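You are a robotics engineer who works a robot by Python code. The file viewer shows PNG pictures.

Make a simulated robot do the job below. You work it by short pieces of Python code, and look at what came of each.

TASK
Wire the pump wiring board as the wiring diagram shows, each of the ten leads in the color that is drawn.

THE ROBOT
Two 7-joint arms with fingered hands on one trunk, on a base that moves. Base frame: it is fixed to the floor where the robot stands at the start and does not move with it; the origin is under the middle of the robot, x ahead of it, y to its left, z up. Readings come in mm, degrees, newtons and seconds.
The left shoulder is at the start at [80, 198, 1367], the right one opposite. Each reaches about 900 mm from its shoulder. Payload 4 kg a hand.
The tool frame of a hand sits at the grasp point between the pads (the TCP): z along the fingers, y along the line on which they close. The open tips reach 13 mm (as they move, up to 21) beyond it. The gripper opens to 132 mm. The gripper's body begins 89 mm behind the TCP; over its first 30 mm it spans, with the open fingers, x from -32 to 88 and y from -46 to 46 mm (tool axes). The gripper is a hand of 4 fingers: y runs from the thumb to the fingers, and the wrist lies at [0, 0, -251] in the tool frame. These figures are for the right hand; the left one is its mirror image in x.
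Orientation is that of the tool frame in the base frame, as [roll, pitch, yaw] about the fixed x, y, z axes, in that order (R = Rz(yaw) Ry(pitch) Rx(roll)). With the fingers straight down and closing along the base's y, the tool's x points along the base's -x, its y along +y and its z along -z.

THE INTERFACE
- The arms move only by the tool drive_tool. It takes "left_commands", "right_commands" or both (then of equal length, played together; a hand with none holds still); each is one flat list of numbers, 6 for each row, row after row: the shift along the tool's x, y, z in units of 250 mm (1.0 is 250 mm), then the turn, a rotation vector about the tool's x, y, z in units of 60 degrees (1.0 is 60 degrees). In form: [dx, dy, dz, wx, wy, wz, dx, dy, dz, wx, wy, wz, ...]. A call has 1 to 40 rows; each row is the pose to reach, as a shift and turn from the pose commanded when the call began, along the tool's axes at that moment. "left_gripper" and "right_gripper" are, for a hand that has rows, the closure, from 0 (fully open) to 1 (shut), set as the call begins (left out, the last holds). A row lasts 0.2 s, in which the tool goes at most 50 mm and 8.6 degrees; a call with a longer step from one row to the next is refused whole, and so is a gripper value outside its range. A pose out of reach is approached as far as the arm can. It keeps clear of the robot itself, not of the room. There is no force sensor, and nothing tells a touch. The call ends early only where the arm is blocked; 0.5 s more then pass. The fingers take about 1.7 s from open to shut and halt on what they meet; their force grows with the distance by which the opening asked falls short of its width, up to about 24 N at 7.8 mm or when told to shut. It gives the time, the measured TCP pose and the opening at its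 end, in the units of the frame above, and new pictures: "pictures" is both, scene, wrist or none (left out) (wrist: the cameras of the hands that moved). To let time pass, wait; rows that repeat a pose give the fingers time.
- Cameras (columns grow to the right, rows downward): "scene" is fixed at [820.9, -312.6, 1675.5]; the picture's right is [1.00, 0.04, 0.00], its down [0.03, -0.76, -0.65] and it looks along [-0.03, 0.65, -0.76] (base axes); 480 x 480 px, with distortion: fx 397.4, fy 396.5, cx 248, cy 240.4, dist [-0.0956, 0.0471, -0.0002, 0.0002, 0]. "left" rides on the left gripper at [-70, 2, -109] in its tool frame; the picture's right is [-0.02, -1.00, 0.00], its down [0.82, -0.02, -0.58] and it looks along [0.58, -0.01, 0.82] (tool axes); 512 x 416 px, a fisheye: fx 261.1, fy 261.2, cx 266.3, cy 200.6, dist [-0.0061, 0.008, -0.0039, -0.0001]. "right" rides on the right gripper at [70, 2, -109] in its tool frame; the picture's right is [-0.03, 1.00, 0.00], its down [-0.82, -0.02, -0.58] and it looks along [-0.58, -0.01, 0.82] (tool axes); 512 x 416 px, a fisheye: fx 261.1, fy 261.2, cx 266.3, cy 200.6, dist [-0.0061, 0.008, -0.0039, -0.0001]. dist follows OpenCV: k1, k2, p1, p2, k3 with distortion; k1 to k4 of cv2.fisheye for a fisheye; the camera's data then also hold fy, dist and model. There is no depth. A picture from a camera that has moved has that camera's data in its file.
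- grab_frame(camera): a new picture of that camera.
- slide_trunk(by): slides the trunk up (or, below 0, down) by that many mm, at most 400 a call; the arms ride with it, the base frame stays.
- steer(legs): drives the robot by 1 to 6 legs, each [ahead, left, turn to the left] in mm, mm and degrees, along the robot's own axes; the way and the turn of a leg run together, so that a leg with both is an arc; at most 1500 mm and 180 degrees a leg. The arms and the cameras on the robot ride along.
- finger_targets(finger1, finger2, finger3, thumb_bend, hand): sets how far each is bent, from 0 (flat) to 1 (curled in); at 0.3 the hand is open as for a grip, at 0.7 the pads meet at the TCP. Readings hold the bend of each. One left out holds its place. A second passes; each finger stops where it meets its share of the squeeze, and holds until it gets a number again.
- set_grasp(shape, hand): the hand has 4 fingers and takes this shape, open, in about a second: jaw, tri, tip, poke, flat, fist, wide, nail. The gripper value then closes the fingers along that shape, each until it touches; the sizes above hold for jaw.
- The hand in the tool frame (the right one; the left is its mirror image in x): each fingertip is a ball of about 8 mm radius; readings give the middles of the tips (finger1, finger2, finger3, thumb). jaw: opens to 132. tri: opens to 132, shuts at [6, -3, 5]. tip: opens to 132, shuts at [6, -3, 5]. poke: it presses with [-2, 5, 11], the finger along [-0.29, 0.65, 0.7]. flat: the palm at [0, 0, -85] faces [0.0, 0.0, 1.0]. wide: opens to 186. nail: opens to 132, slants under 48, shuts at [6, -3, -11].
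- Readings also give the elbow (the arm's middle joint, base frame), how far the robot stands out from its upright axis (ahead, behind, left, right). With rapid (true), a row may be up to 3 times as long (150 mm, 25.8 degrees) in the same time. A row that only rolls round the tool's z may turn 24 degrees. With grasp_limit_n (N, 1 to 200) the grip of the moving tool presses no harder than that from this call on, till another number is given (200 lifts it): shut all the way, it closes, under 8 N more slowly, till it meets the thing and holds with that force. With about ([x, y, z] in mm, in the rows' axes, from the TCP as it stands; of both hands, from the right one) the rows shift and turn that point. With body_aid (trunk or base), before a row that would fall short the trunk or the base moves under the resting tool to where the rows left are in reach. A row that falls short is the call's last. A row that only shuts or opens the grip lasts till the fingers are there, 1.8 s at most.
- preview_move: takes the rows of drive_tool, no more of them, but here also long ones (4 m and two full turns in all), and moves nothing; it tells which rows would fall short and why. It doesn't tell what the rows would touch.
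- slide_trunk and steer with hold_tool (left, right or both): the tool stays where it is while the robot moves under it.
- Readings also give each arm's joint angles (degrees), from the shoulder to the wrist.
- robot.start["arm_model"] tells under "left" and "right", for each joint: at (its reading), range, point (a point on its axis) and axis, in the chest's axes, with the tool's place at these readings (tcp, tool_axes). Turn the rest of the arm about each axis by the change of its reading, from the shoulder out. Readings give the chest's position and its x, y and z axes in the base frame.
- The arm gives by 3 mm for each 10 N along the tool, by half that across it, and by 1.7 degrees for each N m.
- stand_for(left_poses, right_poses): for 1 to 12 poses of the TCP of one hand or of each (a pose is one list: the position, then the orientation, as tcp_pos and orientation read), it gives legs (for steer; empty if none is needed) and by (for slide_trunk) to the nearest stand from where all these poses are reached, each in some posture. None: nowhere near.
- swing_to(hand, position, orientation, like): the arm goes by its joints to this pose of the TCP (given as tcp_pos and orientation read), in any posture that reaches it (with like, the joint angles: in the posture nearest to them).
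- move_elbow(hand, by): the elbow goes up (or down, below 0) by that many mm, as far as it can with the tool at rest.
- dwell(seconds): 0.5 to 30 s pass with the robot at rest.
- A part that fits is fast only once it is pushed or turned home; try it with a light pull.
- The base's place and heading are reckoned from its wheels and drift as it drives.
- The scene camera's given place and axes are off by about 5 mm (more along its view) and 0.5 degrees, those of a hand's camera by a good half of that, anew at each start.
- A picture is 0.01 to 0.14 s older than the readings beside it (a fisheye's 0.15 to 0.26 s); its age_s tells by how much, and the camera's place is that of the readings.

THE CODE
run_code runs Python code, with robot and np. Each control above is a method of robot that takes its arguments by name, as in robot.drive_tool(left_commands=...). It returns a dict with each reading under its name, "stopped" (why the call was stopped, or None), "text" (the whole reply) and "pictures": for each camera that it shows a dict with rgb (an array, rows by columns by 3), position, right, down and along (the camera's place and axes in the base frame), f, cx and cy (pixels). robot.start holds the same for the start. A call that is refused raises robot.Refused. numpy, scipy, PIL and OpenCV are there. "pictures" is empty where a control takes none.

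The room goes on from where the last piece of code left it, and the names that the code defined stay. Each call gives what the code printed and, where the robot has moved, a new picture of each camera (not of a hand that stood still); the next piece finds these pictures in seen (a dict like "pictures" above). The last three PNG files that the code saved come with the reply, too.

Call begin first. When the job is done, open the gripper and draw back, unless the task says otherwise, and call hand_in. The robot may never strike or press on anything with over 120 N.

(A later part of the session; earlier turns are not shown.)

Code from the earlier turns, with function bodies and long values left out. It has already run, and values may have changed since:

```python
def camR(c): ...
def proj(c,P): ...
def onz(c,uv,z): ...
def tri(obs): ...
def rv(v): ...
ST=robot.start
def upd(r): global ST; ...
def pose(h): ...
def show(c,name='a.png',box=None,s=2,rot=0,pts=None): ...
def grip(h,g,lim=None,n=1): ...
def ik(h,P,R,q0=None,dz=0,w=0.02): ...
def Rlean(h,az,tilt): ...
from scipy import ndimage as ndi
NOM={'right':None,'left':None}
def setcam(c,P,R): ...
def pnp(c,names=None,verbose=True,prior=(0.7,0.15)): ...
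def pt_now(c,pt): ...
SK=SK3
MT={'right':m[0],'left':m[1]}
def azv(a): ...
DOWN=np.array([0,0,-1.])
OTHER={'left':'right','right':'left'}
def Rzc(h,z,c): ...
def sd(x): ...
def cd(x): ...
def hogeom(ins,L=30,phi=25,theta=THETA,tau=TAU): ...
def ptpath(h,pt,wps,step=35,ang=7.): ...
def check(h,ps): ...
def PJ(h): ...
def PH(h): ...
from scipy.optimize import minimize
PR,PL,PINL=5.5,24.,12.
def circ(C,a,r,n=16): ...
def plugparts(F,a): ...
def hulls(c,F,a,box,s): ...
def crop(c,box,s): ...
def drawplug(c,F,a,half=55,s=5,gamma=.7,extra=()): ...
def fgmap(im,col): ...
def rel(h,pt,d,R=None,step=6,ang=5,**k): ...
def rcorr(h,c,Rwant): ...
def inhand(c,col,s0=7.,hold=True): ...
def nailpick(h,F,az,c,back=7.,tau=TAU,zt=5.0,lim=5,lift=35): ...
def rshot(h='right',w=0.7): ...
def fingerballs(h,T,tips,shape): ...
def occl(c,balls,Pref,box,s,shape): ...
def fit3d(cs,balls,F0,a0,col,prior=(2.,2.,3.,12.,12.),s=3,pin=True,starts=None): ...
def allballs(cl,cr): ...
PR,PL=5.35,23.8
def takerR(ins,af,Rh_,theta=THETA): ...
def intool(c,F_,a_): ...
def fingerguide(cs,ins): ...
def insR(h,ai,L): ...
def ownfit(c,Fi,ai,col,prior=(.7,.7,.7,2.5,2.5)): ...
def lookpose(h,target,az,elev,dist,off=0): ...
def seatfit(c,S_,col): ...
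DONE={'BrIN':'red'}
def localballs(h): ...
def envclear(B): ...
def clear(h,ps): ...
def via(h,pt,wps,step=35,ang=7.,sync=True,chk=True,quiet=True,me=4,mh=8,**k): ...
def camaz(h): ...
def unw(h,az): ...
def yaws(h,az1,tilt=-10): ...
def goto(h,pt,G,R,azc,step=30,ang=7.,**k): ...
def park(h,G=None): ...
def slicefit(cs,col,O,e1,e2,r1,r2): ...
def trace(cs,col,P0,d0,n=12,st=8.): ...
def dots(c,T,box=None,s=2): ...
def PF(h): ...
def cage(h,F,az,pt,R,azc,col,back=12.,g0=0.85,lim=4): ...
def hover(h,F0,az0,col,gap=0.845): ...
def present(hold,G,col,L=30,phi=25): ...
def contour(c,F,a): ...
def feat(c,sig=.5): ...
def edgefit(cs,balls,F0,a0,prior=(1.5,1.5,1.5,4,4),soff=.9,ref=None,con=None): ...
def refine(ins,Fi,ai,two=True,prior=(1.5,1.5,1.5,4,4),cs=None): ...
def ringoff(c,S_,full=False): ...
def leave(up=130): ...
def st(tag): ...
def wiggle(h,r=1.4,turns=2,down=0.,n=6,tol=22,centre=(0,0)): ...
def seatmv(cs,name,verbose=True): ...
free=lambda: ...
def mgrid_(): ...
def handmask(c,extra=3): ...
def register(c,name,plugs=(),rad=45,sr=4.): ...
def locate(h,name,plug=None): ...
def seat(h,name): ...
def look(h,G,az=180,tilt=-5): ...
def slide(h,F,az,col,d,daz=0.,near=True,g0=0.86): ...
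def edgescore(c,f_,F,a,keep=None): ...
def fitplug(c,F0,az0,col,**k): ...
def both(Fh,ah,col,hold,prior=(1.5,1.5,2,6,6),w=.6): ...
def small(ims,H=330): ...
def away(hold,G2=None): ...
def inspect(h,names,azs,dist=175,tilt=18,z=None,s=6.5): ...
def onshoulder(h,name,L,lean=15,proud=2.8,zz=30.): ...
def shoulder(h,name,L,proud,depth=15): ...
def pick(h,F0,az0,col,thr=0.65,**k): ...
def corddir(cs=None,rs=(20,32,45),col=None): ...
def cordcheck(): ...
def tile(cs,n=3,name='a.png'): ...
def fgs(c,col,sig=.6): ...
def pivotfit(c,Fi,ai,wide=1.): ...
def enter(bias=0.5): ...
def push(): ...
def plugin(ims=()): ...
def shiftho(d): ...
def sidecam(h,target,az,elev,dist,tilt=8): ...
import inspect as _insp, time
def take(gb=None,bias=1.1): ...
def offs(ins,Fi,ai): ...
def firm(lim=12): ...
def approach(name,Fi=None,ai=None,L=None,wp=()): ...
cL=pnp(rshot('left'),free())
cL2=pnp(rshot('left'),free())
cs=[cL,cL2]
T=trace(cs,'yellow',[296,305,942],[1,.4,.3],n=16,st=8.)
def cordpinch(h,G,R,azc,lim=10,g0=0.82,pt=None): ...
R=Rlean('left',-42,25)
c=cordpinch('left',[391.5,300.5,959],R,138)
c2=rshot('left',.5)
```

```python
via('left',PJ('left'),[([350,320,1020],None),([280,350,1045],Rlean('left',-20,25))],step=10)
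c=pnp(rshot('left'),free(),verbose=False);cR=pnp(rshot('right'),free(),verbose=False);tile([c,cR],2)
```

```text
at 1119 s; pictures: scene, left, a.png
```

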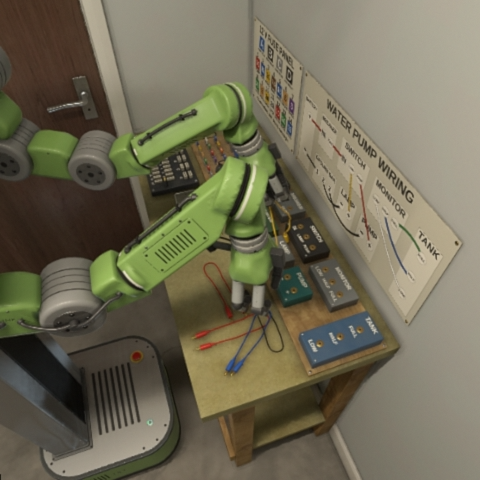

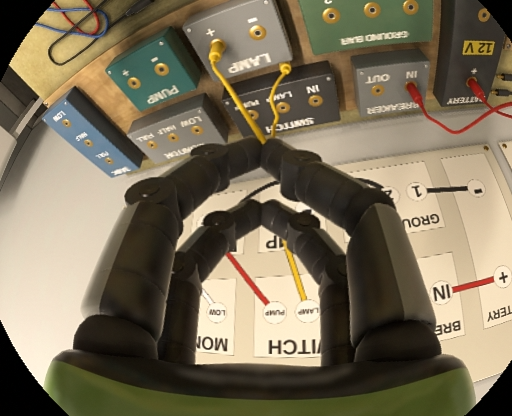

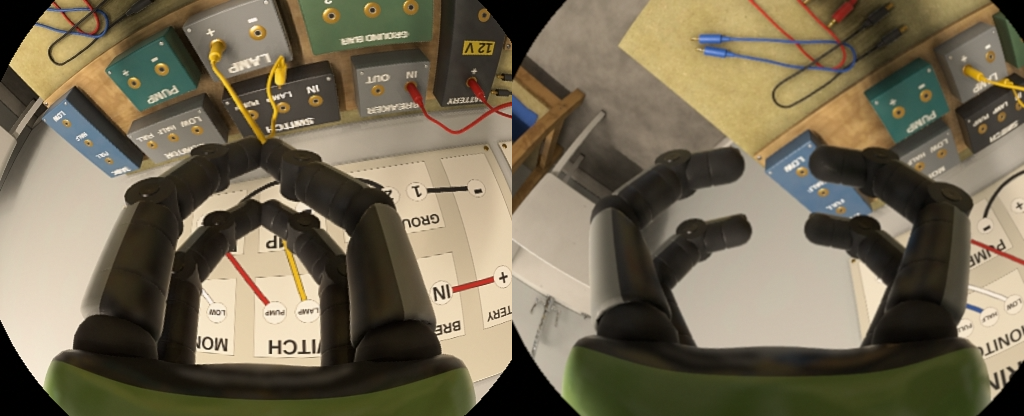

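```python
goto('right',PJ('right'),[150,230,1000],Rlean('right',50,35),230)
cR=pnp(rshot('right'),free(),verbose=False);c=pnp(rshot('left'),free(),verbose=False);tile([show(c,None,(150,0,400,200),3),show(cR,None,(130,50,400,290),3)],2)
```

```text
at 1125 s; pictures: scene, right, a.png
```

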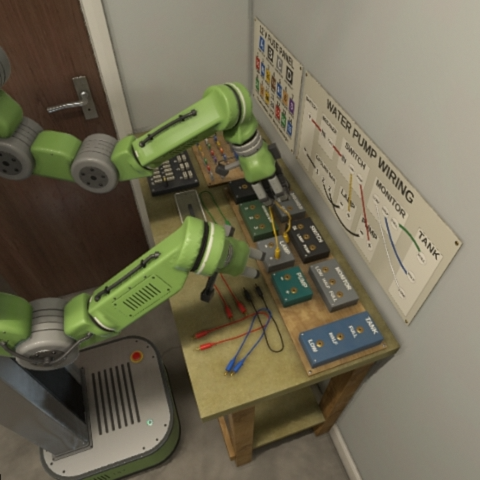

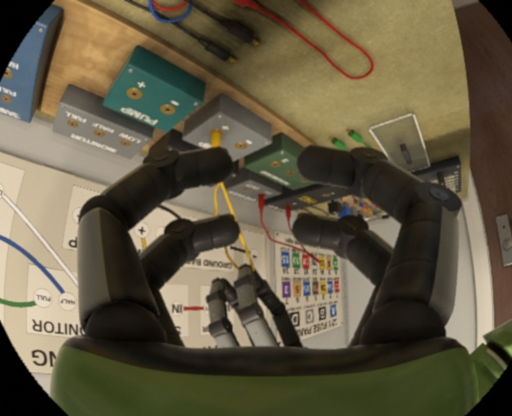

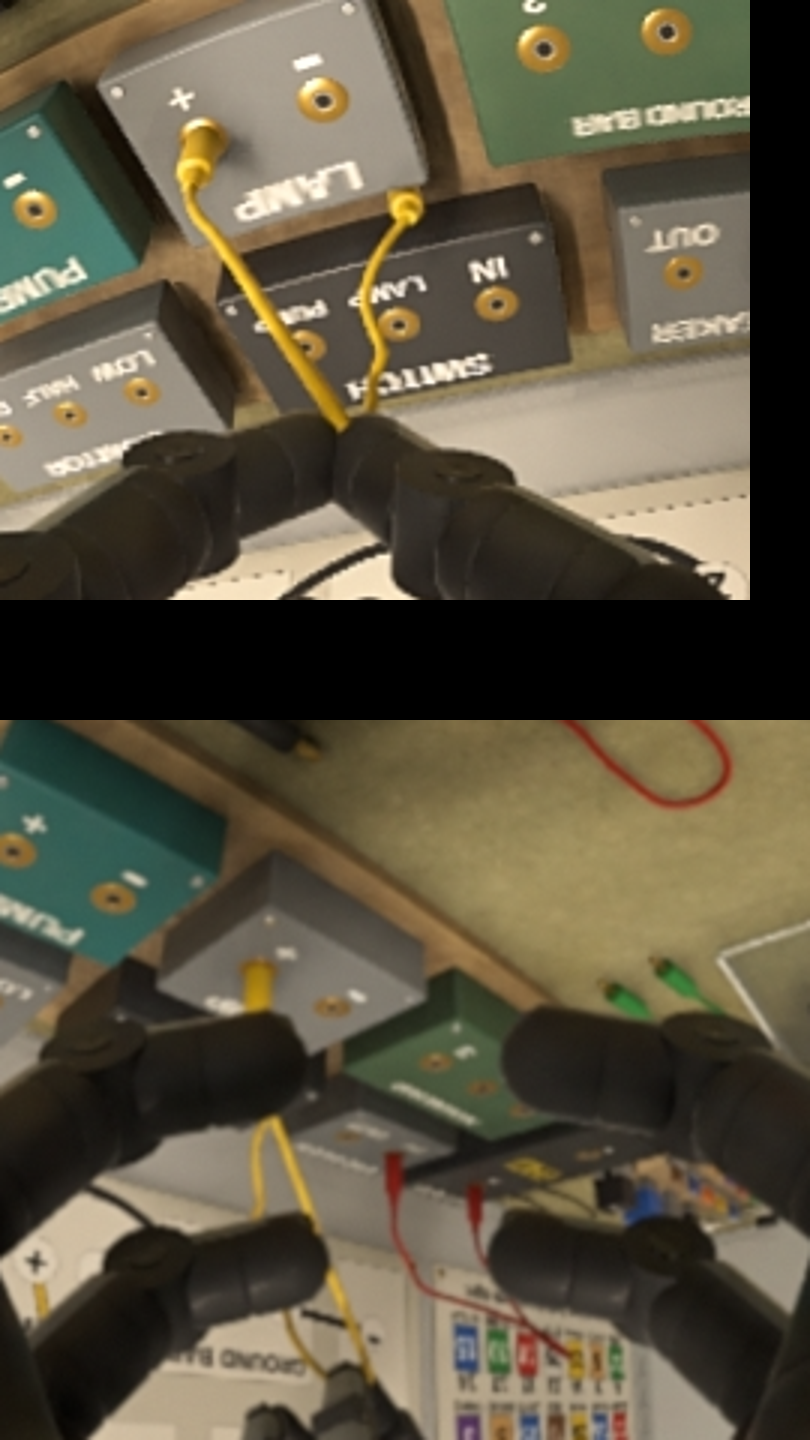

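```python
grip('right',0.1,lim=200);goto('right',PJ('right'),[160,250,1010],Rlean('right',35,25),215)
cR=pnp(rshot('right'),free(),verbose=False)
J=onz(c,(150+405/3,207/3),905);print(J,proj(cR,J))
show(cR,'a.png',(130,80,400,330),4,pts=[onz(c,(150+405/3,207/3),z) for z in (885,905,925)])
```

```text
[322.34 353.92 905.  ] [262.38 183.85]
at 1128 s; pictures: scene, right, a.png
```

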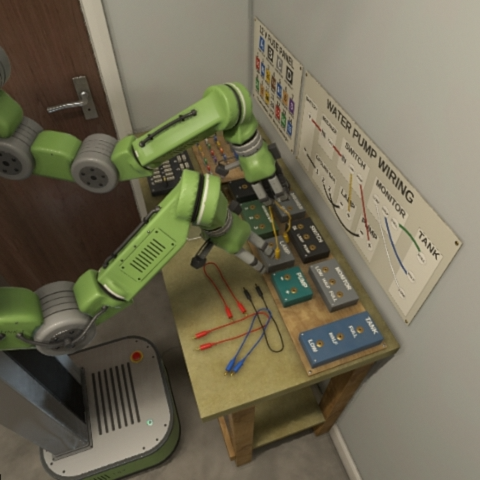

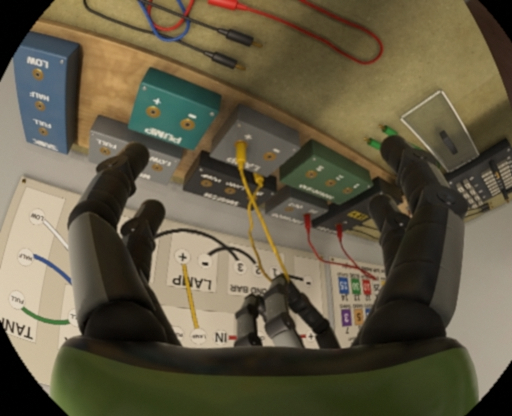

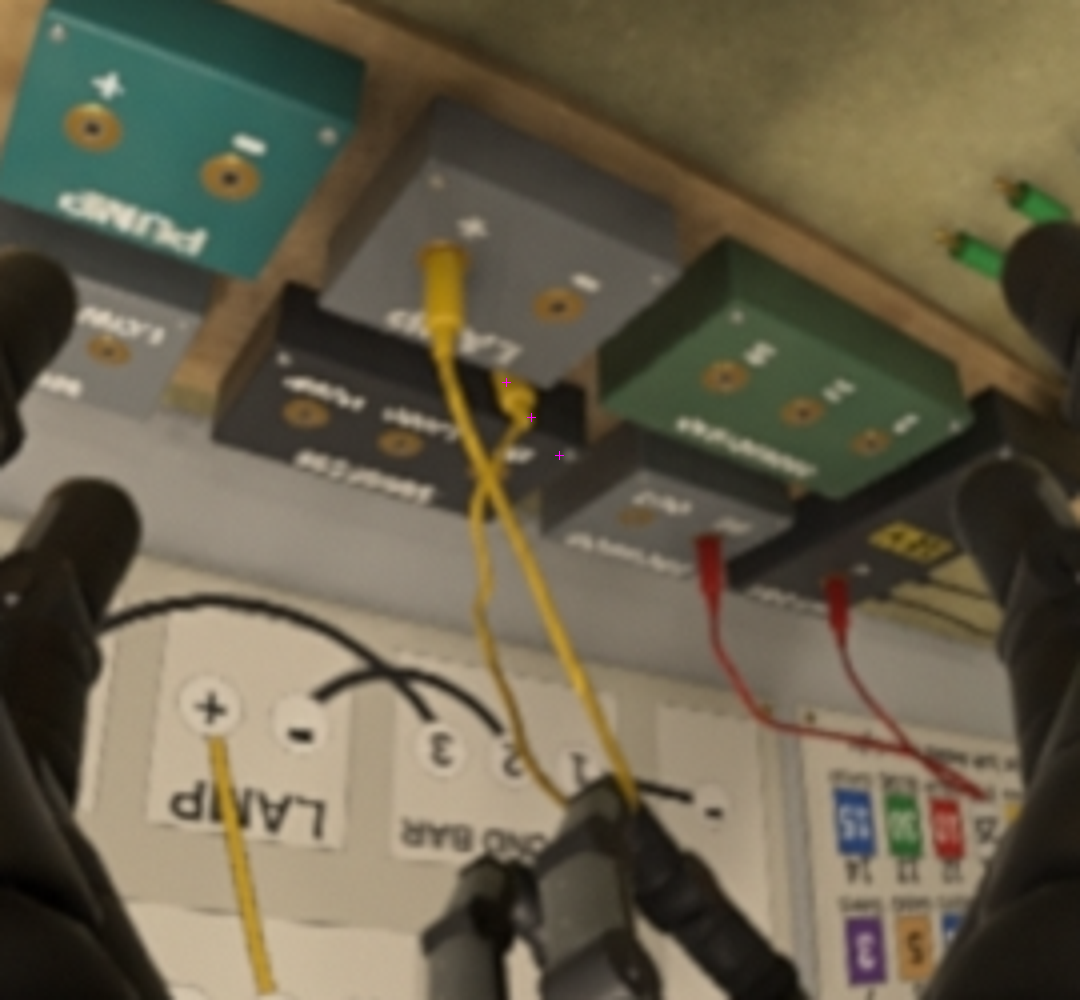

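```python
via('right',PJ('right'),[([120,190,1010],None)],step=20)
via('left',PJ('left'),[([240,365,1032],None),([200,378,995],Rlean('left',-10,20)),([182,380,950],None)],step=10)
cR=pnp(rshot('right'),free(),verbose=False);c=pnp(rshot('left'),free(),verbose=False);tile([show(c,None,(150,80,400,300),3),show(cR,None,(180,70,430,290),3)],2)
```

```text
at 1135 s; pictures: scene, right, left, a.png
```

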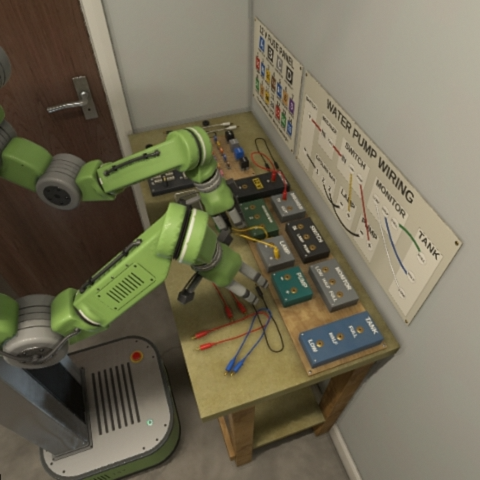

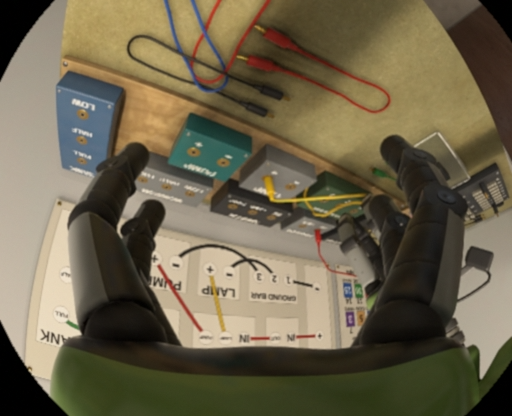

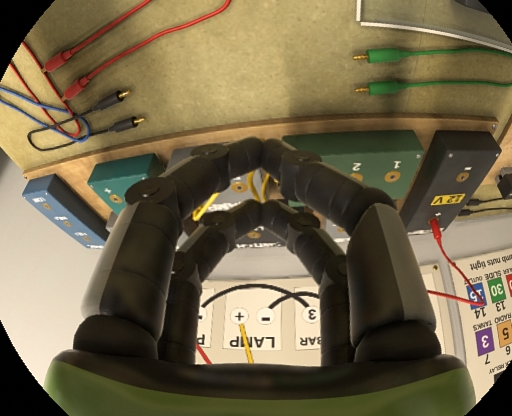

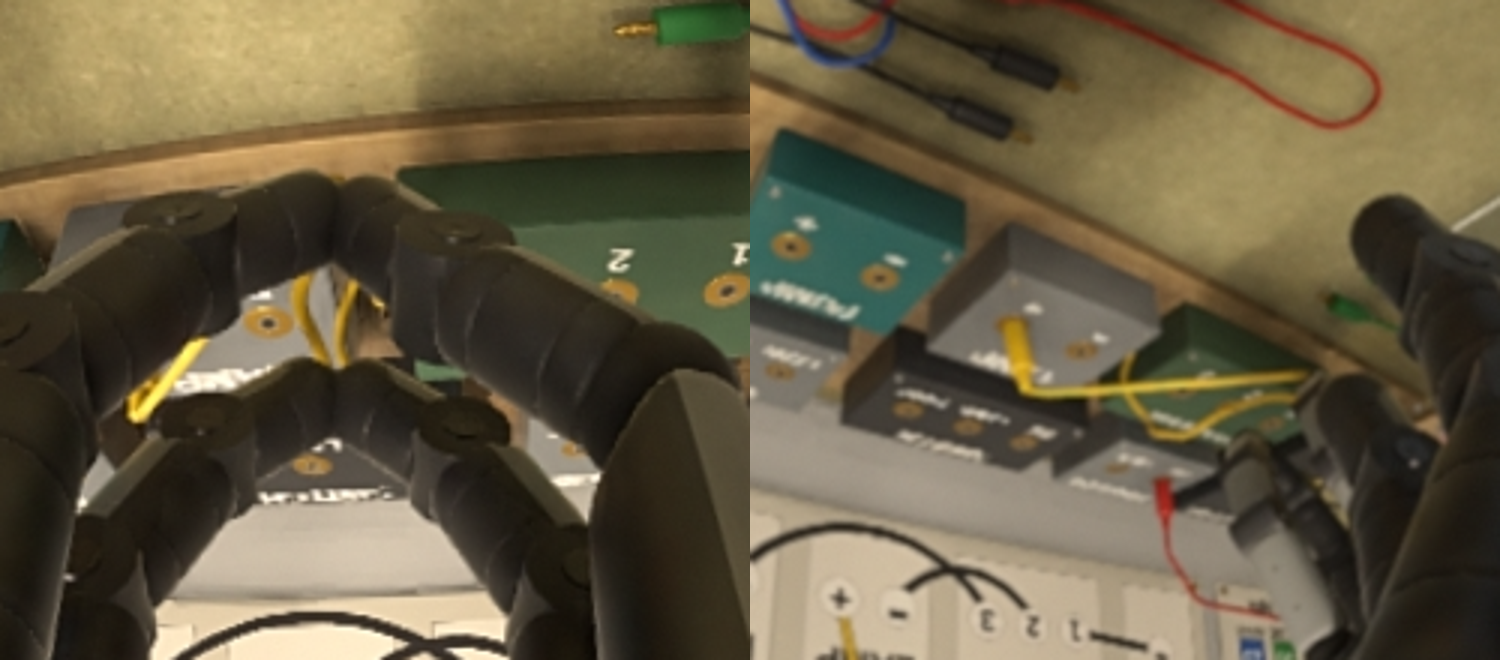

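```python
via('left',PJ('left'),[([172,372,925],None)],step=10)
grip('left',0.7,lim=200);via('left',PJ('left'),[([160,375,975],None)],step=12);grip('left',0.3)
goto('left',PJ('left'),[225,400,1010],Rlean('left',-30,12),150)
c=pnp(rshot('left'),free(),verbose=False);cR=pnp(rshot('right'),free(),verbose=False);tile([show(c,None,(130,20,380,240),3),show(cR,None,(200,70,450,290),3)],2)
```

```text
at 1143 s; pictures: scene, left, a.png
```

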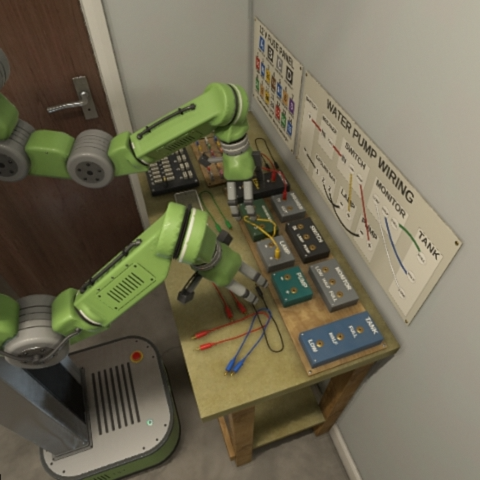

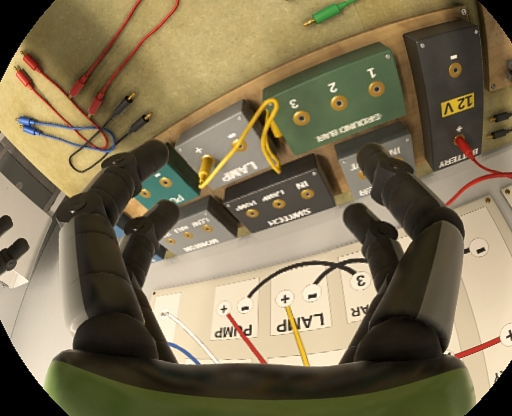

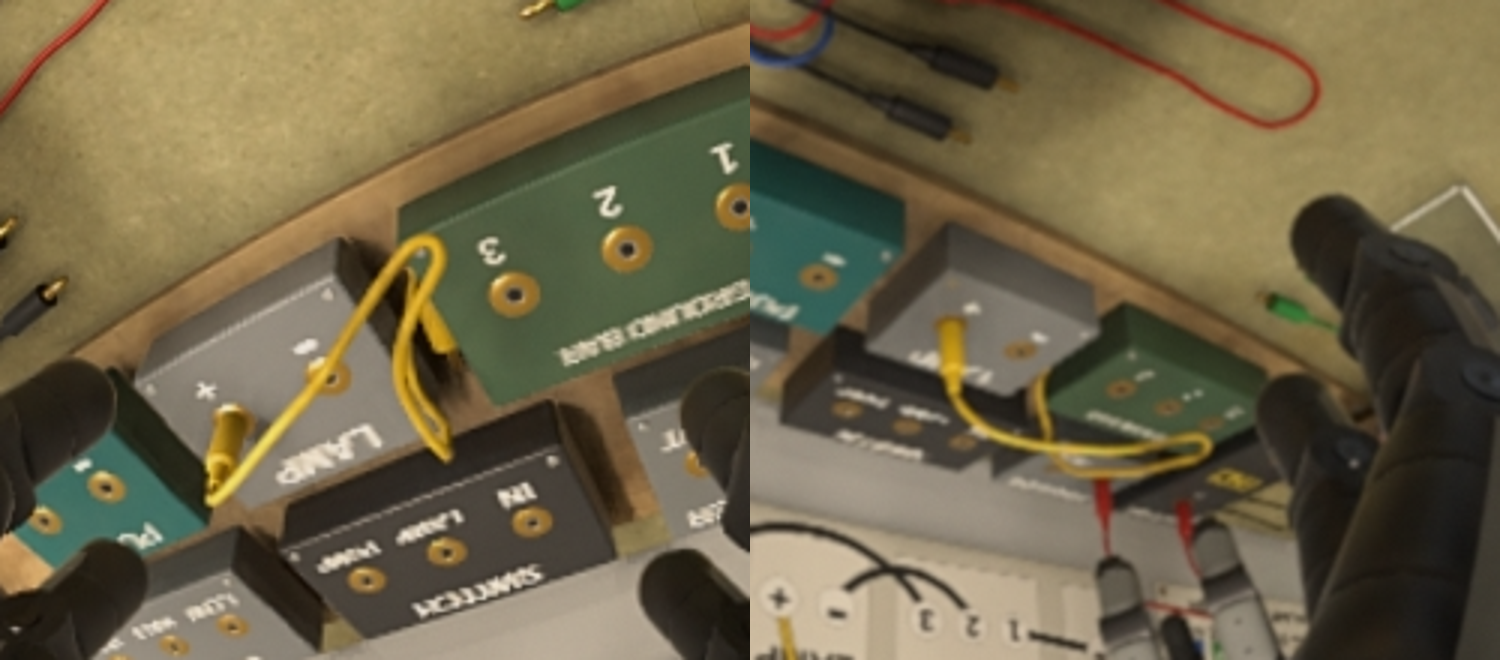

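```python
Lp=lambda x,y:(130+x/3-.33,20+y/3-.33);Rp=lambda x,y:(200+(x-750)/3-.33,70+y/3-.33)
K,r=tri([(c,Lp(446,458)),(cR,Rp(1058,468))]);print('kink',K,r)
A,r=tri([(c,Lp(426,240)),(cR,Rp(1207,443))]);print('apex',A,r)
print('junction',onz(c,Lp(410,272),867))
T1=trace([c,cR],'yellow',K,[-.2,0,-1],n=9,st=7.);T2=trace([c,cR],'yellow',K,(A-K),n=10,st=7.)
print(T1.round(0),T2.round(0))
tile([dots(k,np.r_[T1,T2],s=3) for k in (c,cR)],2)
```

```text
kink [300.27 374.24 937.11] [array([0.1, 1.4]), array([ 0.5, -0.6])]
apex [232.19 403.73 945.35] [array([-0., -0.]), array([-0.,  0.])]
junction [273.35 376.51 867.  ]
[[300. 374. 937.]
 [300. 372. 930.]
 [302. 370. 924.]
 [302. 368. 917.]
 [301. 365. 911.]
 [299. 364. 904.]
 [296. 363. 898.]
 [294. 364. 891.]
 [292. 364. 885.]
 [290. 364. 878.]] [[300. 374. 937.]
 [294. 375. 934.]
 [288. 376. 931.]
 [281. 377. 931.]
 [275. 379. 934.]
 [269. 380. 938.]
 [263. 381. 941.]
 [256. 384. 943.]
 [251. 388. 944.]
 [247. 392. 947.]
 [243. 396. 951.]]
at 1143 s; pictures: a.png
```

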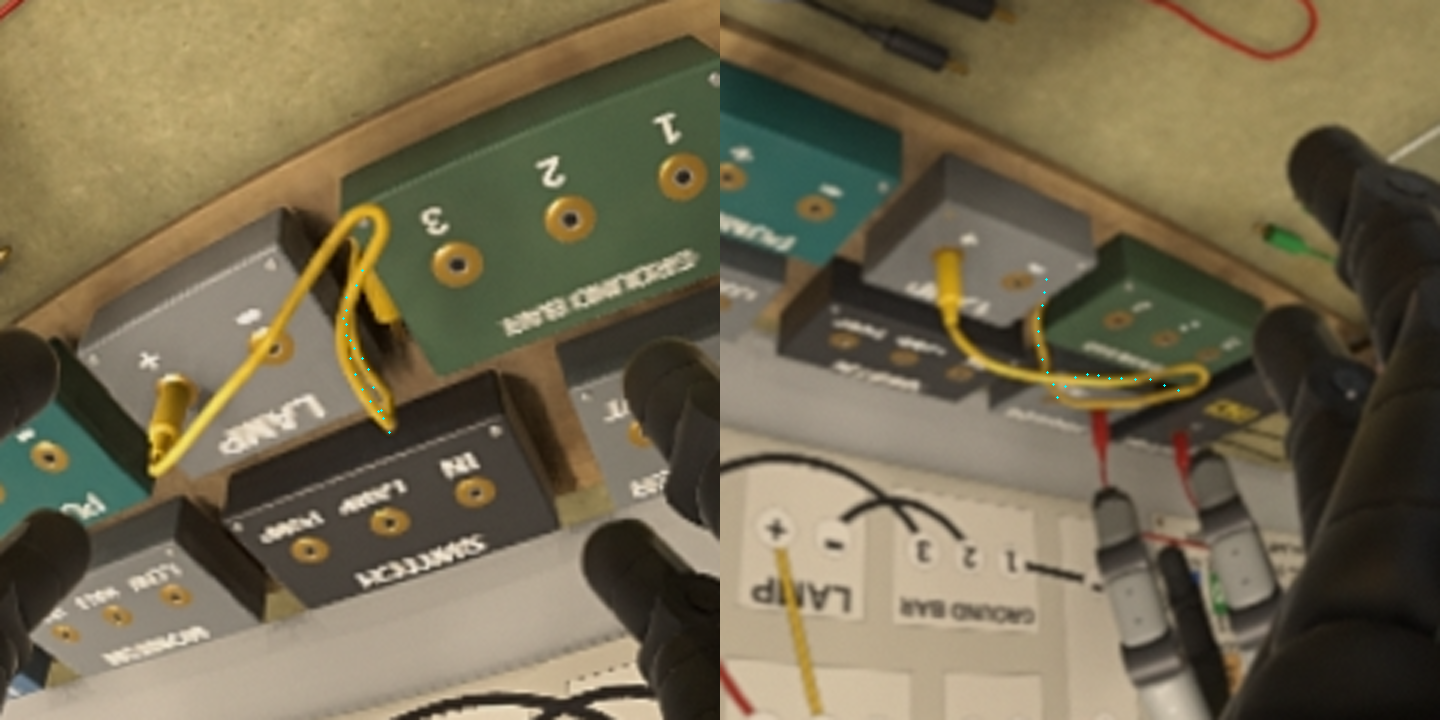

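```python
c=cordpinch('left',[296,376,937.5],Rlean('left',-15,15),165)
via('left',PJ('left'),[([290,376,1000],None),([280,376,1045],None)],step=10)
c2=rshot('left',1.);cR=pnp(rshot('right'),free(),verbose=False);tile([show(c,None,(130,20,380,240),2),show(c2,None,(130,20,380,240),2),show(cR,None,(200,110,450,330),2)],3)
```

```text
at [ 1.13 -0.65  0.63]
span 10.1 10.4
at 1155 s; pictures: scene, left, a.png
```

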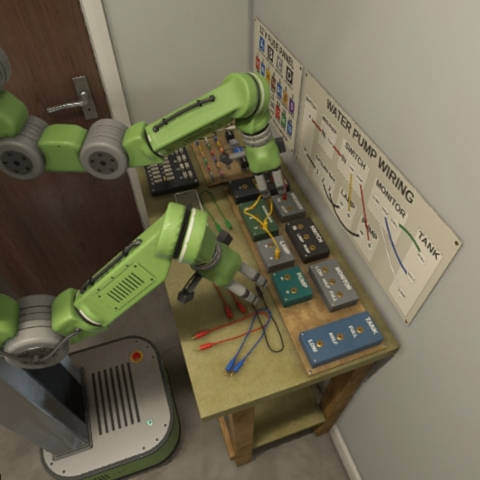

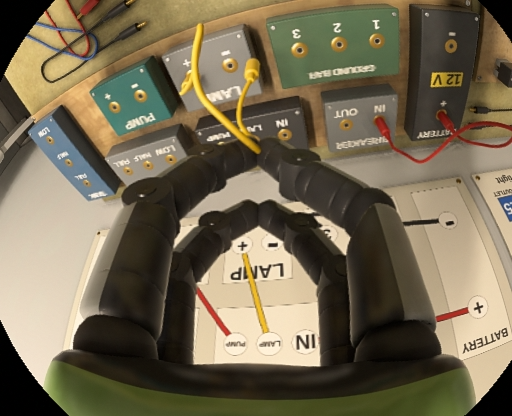

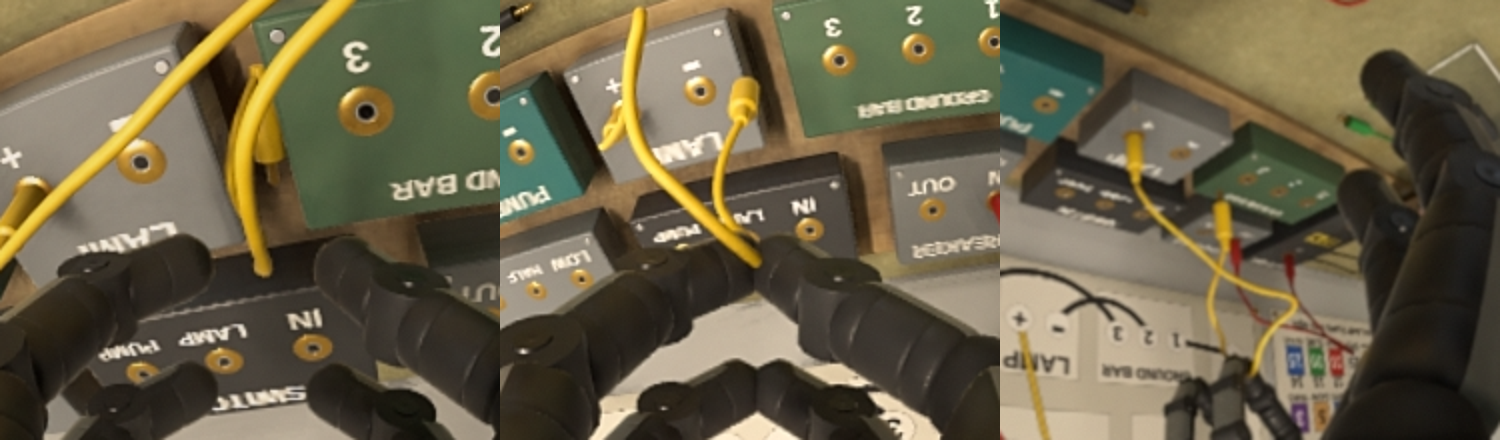

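```python
c2=pnp(rshot('left',1.),free(),verbose=False)
Fg,r=tri([(c2,(130+(745-500)/2,20+85/2)),(cR,(200+(1222-1000)/2,110+203/2))]);print(Fg,r)
F,a,sc,off=edgefit([c2,cR],None,Fg,DOWN,(3,3,3,5,5));print(F,a,sc,off,'from pinch',F+a*PINL-pt_now(c2,PJ('left')))
tile([drawplug(c2,F,a,half=35,s=6),drawplug(cR,F+off[0]*cR['right']+off[1]*cR['down'],a,half=35,s=6)],2)
```

```text
[273.91 367.26 928.08] [array([ 0. , -0.1]), array([-0.1,  0. ])]
[275.12 368.05 929.17] [ 0.06  0.02 -1.  ] [0.75 0.81] [-0.55  0.36] from pinch [  -2.39   -7.25 -125.56]
at 1156 s; pictures: scene, a.png
```

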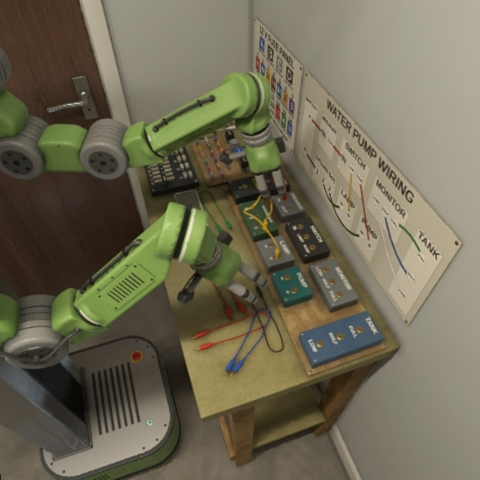

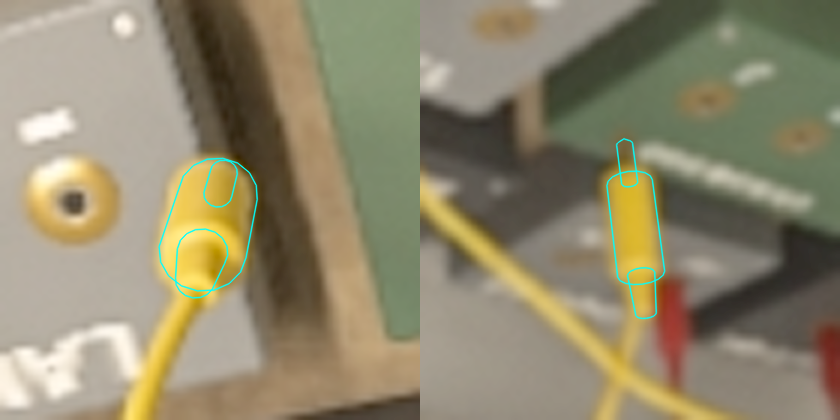

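```python
def camfor(h,P,R):
    t,Rm=NOM[h];m=MT[h];c=setcam(CAM0[h],P+R@(t+m[:3]),R@rv(np.radians(m[3:]))@Rm);c['T']=(P,R);c['hand']=h;return c
CAM0={'left':c2,'right':cR}
def segdist(B,A0,A1):
    d=A1-A0;t=np.clip((B[:,:3]-A0)@d/(d@d),0,1);return np.linalg.norm(B[:,:3]-A0-t[:,None]*d,axis=1)-B[:,3]
def sidepose(h,S,own,other=None,avoid=None,azs=None,zmin=948,mh=22,n=4):
    "pose of hand h whose camera sees S from the side; own: place of the other camera"
    o=OTHER[h];Po,Ro_=other or pose(o);Lo=localballs(o);Bo=np.c_[Lo[:,:3]@Ro_.T+Po,Lo[:,3]];L=localballs(h);r0=(S-own)/np.linalg.norm(S-own);out=[]
    plugs=np.array([np.r_[SK[k]+[0,0,z],7] for k in DONE for z in(5,15,25,35,45) if np.linalg.norm(SK[k]-S)>20]).reshape(-1,4)
    for az in (azs if azs is not None else (range(170,291,10) if h=='right' else range(70,191,10))):
      for el in(18,24,30,37):
        for D in(150,175,200,230,260):
          C=S+(azv(az)*cd(el)+[0,0,sd(el)])*D
          if min(segdist(Bo,C,S+[0,0,z]).min() for z in(0,14))<3 or len(plugs) and min(segdist(plugs,C,S+[0,0,z]).min() for z in(0,12))<6: continue
          r1=(S-C)/D;q=D/np.sqrt(1-(r1@r0)**2)
          for tilt in(35,47,60):
            for yaw in(-35,-18,0,18,35):
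              R=Rlean(h,az+180+yaw,tilt);P=C-R@NOM[h][0];c=camfor(h,P,R);uv=proj(c,np.array([S+[0,0,-12],S+[0,0,36]]))
              if uv[:,1].min()<14 or uv[:,1].max()>132 or np.hypot(*(uv-[266,200]).T).max()>235: continue
              B=np.c_[L[:,:3]@R.T+P,L[:,3]];low=(B[:,2]-B[:,3])
              if low[B[:,0]>225].min(initial=1e9)<zmin or low.min()<905: continue
              out.append((q+abs(yaw)*.3,az,el,D,tilt,yaw,P,R,B))
    out.sort(key=lambda t:t[0]);res=[]
    for q,az,el,D,tilt,yaw,P,R,B in out:
        wh=(np.linalg.norm(B[:,None,:3]-Bo[None,:,:3],axis=2)-B[:,None,3]-Bo[None,:,3]).min()
        if wh<mh or envclear(B)[0]<12: continue
        if avoid is not None and (np.linalg.norm(B[:,None,:3]-avoid[None],axis=2)-B[:,None,3]).min()<10: continue
        qq,e=ik(h,P,R)
        if e>1: continue
        res.append((P,R,az+yaw));print('q %.0f az %d el %d D %d tilt %d yaw %d hands %.0f'%(q,az,el,D,tilt,yaw,wh),P.round(0),qq.round(0))
        if len(res)>=n: break
    return res
tipoff=F+a*PINL-pt_now(c2,PJ('left'));S=SK['SwL']
via('left',PJ('left'),[(S+[0,0,22]-tipoff,None)],step=8)
c2=pnp(rshot('left',1.),free(),verbose=False)
t0=time.time();res=sidepose('right',S,c2['position']);print(time.time()-t0)
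```

```text
q 175 az 250 el 30 D 150 tilt 60 yaw 18 hands 23 [342. 342. 973.] [   2.   45.    8.   33.   94. -107. -150.]
q 180 az 240 el 30 D 150 tilt 60 yaw 18 hands 23 [344. 349. 973.] [   1.   30.   19.   44.   89.  -98. -142.]
q 186 az 230 el 30 D 150 tilt 60 yaw -18 hands 25 [407. 303. 973.] [  -5.    9.   30.   62.   47.  -57. -112.]
q 186 az 230 el 30 D 150 tilt 60 yaw 18 hands 23 [347. 355. 973.] [  -0.   19.   25.   53.   82.  -88. -136.]
1.09675931930542
at 1160 s; pictures: scene, left
```

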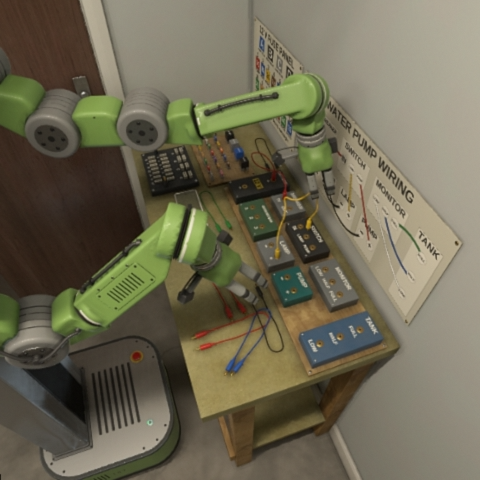

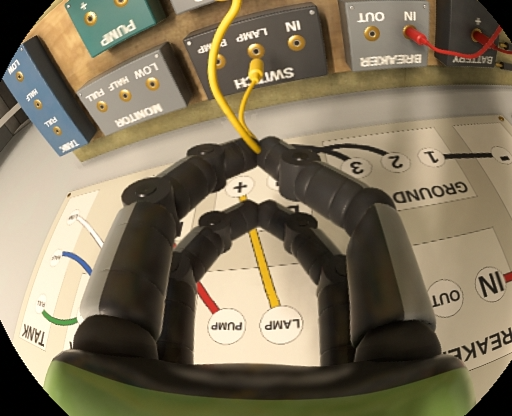

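```python
def poly(*P,st=8):
    P=np.array(P,float);return np.vstack([np.linspace(P[i],P[i+1],int(np.linalg.norm(P[i+1]-P[i])/st)+2) for i in range(len(P)-1)])
grip('right',0.95,lim=200)
av=np.r_[poly(S,S+[0,0,150]),poly([283,300,925],[275,325,990],[320,335,1040],S+[0,0,150])]
av=np.vstack([av+d for d in([0,0,0],[0,-15,0],[-15,0,0],[15,0,0])])
res=sidepose('right',S,c2['position'],avoid=av,n=6)
```

```text
q 212 az 260 el 24 D 200 tilt 60 yaw 0 hands 49 [372. 282. 979.] [   8.   47.    6.   32.   93. -104. -150.]
q 216 az 250 el 24 D 200 tilt 60 yaw 0 hands 49 [363. 284. 979.] [   7.   27.   21.   46.   88.  -98. -140.]
q 217 az 260 el 24 D 200 tilt 60 yaw -18 hands 47 [411. 269. 979.] [   8.   35.   16.   42.   83.  -87. -143.]
q 220 az 260 el 30 D 200 tilt 60 yaw 0 hands 29 [374. 292. 998.] [   7.   45.   10.   35.   93. -105. -146.]
q 221 az 240 el 24 D 200 tilt 60 yaw 0 hands 49 [355. 288. 979.] [   6.   14.   29.   57.   81.  -88. -133.]
q 221 az 250 el 24 D 200 tilt 60 yaw -18 hands 46 [398. 264. 979.] [   6.   20.   25.   53.   75.  -80. -133.]
at 1163 s; pictures: scene, right
```

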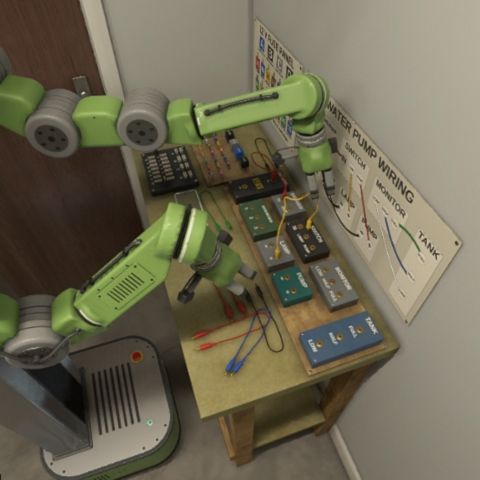

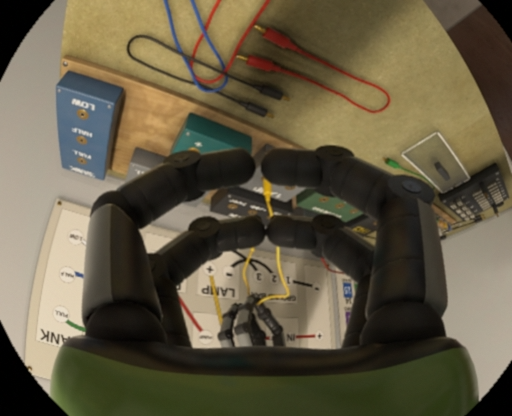

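```python
def toside(h,sp,back=80):
    P,R,az=sp;Z=np.zeros(3);goto(h,Z,P-R[:,2]*back+[0,0,10],R,az,mh=15,me=10);via(h,Z,[(P,R)],step=15,mh=12,me=8)
toside('right',res[1])
def regcam(c,name,plugs=()):
    c=pnp(c,free(),verbose=False);S2,q=register(c,name,plugs);d=(S2-SK[name]) if q>.6 else np.zeros(3)
    c=setcam(c,c['position']-d,camR(c));c['T']=(c['T'][0]-d,c['T'][1]);c['reg']=(d,q);return c
F0=S+[0,0,34]
cR=regcam(rshot('right',1.),'SwL',[(F0,DOWN)]);c2=regcam(rshot('left',.5),'SwL',[(F0,DOWN)]);print(cR['reg'],c2['reg'])
F,a,sc,off=edgefit([cR,c2],None,F0,DOWN,(3,3,3,4,4),soff=.3);print(F+a*PINL-S,a,sc,off)
tile([drawplug(k,F,a,half=42,s=8,extra=[S]) for k in(cR,c2)],2)
```

```text
(array([-0.21,  1.94,  0.  ]), np.float64(0.9051668047904968)) (array([-0.37, -0.01,  0.  ]), np.float64(0.9113944172859192))
[ 3.21  0.44 23.26] [ 0.02 -0.   -1.  ] [0.81 0.8 ] [0.02 0.13]
at 1170 s; pictures: scene, right, a.png
```

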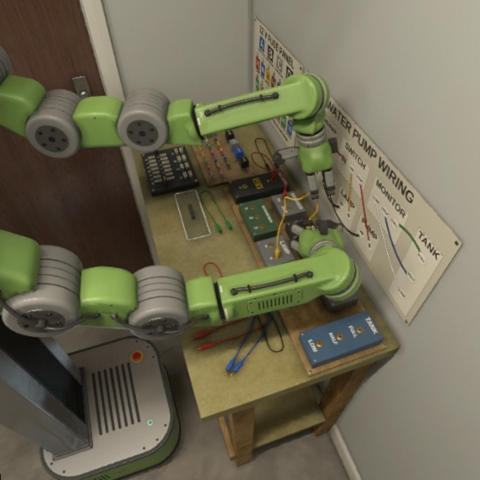

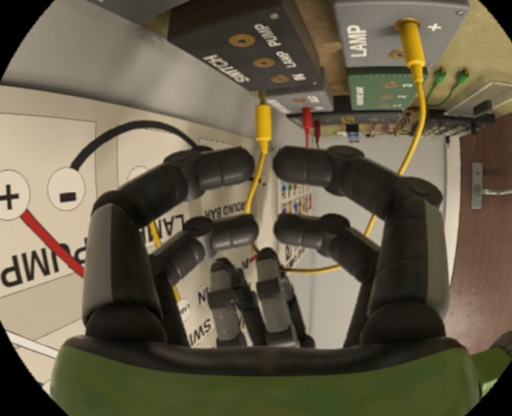

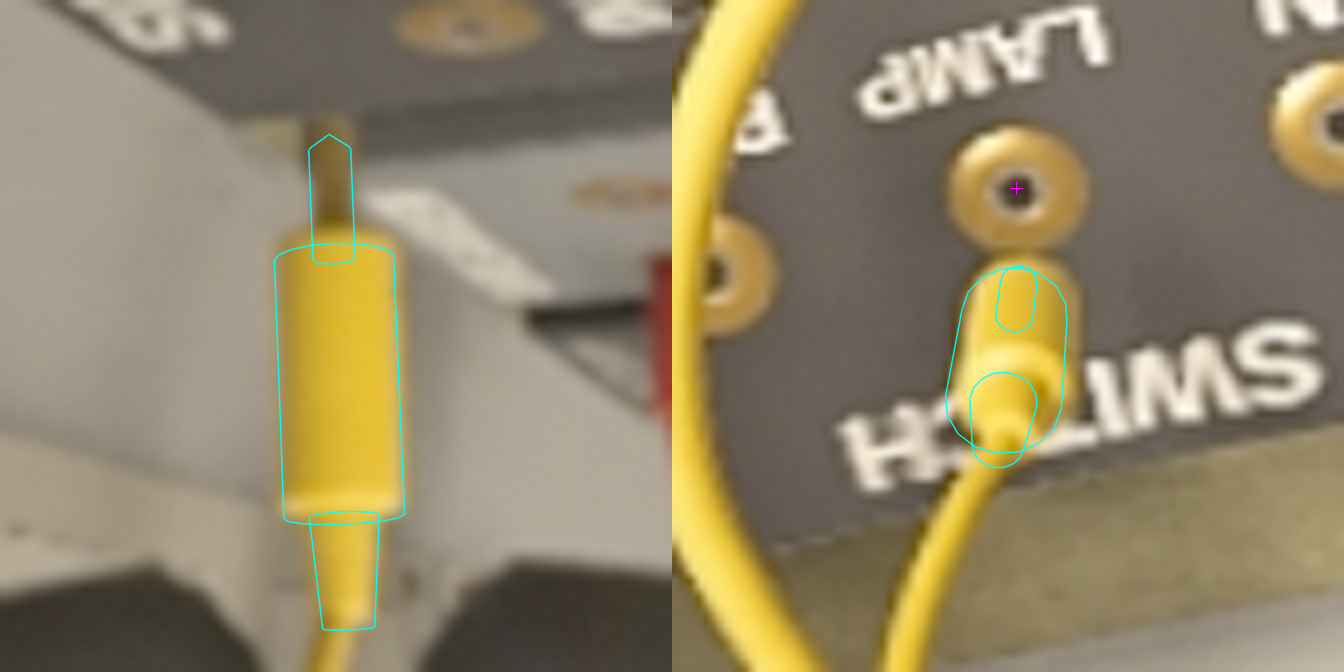

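```python
def visible(c,P,balls):
    if balls is None: return np.ones(len(P),bool)
    d=P-c['position'];D=np.linalg.norm(d,axis=1);d/=D[:,None];q=balls[:,:3]-c['position'];t=d@q.T;dist=np.sqrt(np.maximum((q**2).sum(1)[None]-t**2,0))
    return ~((dist<balls[None,:,3]-.5)&(t<D[:,None]+3)&(t>0)).any(1)
def selfvis(c,F,a,P):
    "drop outline points of pin and relief that the body hides"
    ok=np.ones(len(P),bool);s=(P-F)@a;v=c['position']-P;v/=np.linalg.norm(v,axis=1)[:,None]
    for t in np.arange(.6,45,.8):
        Q=P+v*t;sq=(Q-F)@a;r=np.linalg.norm(Q-F-sq[:,None]*a,axis=1);ok&=~((sq<0)&(sq>-PL)&(r<PR-.3)&((s>.5)|(s<-PL-.5)))
    return ok
def fit2(cs,F0,a0,balls=None,prior=(3,3,3,5,5),soff=.25,zmin=None,starts=40):
    e1=np.cross(a0,[1,0.1,0.2]);e1/=np.linalg.norm(e1);e2=np.cross(a0,e1);n=3+2*len(cs);sc_=np.r_[prior,[soff]*(n-5)]
    def un(x):
        a=a0+np.tan(np.radians(x[3]))*e1+np.tan(np.radians(x[4]))*e2;a/=np.linalg.norm(a)
        return F0-a0*10+x[0]*e1+x[1]*e2+x[2]*a0+a*10,a
    def place(x,i):
        F,a=un(x);c=cs[i]
        return (F+x[3+2*i]*c['right']+x[4+2*i]*c['down'] if i else F),a
    x=np.zeros(n);rng=np.random.default_rng(0)
    for lev,(sig,dd) in enumerate(((1.6,2.2),(.9,1.3),(.5,.8))):
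        fs=[feat(c,sig) for c in cs];W=[]
        for i,c in enumerate(cs):
            F,a=place(x,i);P,N,Wt=contour(c,F,a);w=Wt*visible(c,P,balls)*selfvis(c,F,a,P)
            if zmin is not None: w=w*(P[:,2]>zmin)
            if lev==0: w=w*np.where((P-F)@a>.5,.3,1)
            W.append(w)
        def score(x,i):
            c=cs[i];P,N,_=contour(c,*place(x,i));uv=proj(c,P);nn=proj(c,P+N*.3)-uv;nn/=np.linalg.norm(nn,axis=1)[:,None]
            q=np.r_[uv+nn*dd,uv-nn*dd];g=np.stack([ndi.map_coordinates(fs[i][...,k],[q[:,1],q[:,0]],order=1) for k in range(4)],-1);m=len(uv)
            return (np.sqrt(np.linalg.norm(g[:m]-g[m:],axis=1)+.02)*W[i]).sum()
        cost=lambda x:-1.5*sum(score(x,i) for i in range(len(cs)))+.5*np.sum((x/sc_)**2)
        if lev==0: x=min([x]+[rng.normal(size=n)*sc_*[.8,.8,.8,.3,.3,*[0]*(n-5)] for _ in range(starts)],key=cost)
        stp=np.r_[[1.2,.6,.3][lev]*np.array([1,1,1,2.5,2.5]),[soff*.6]*(n-5)]
        for k in(1,.5): x=minimize(cost,x,method='Nelder-Mead',options=dict(initial_simplex=np.r_[[x],x+np.diag(stp*k)],xatol=.02,fatol=1e-3,maxfev=260)).x
    return (*un(x),np.round([score(x,i)/max(W[i].sum(),1) for i in range(len(cs))],2),x[5:])
t0=time.time();F,a,sc,off=fit2([cR,c2],F0,DOWN);print(F+a*PINL-S,a,sc,off,time.time()-t0)
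for k in(cR,c2):
    F1,a1,s1,_=fit2([k],F,a,prior=(1.5,1.5,1.5,4,4));print(camR(k).T@(F1-F),a1,s1)
tile([drawplug(k,F,a,half=42,s=8,extra=[S]) for k in(cR,c2)],2)
```

```text
[ 3.39  0.86 23.23] [ 0.02  0.02 -1.  ] [0.81 0.85] [0.01 0.17] 2.9759397506713867
[ 0.08 -1.36  0.37] [ 0.04  0.04 -1.  ] [0.82]
[0.29 0.23 0.14] [ 0.02  0.03 -1.  ] [0.85]
at 1170 s; pictures: a.png
```

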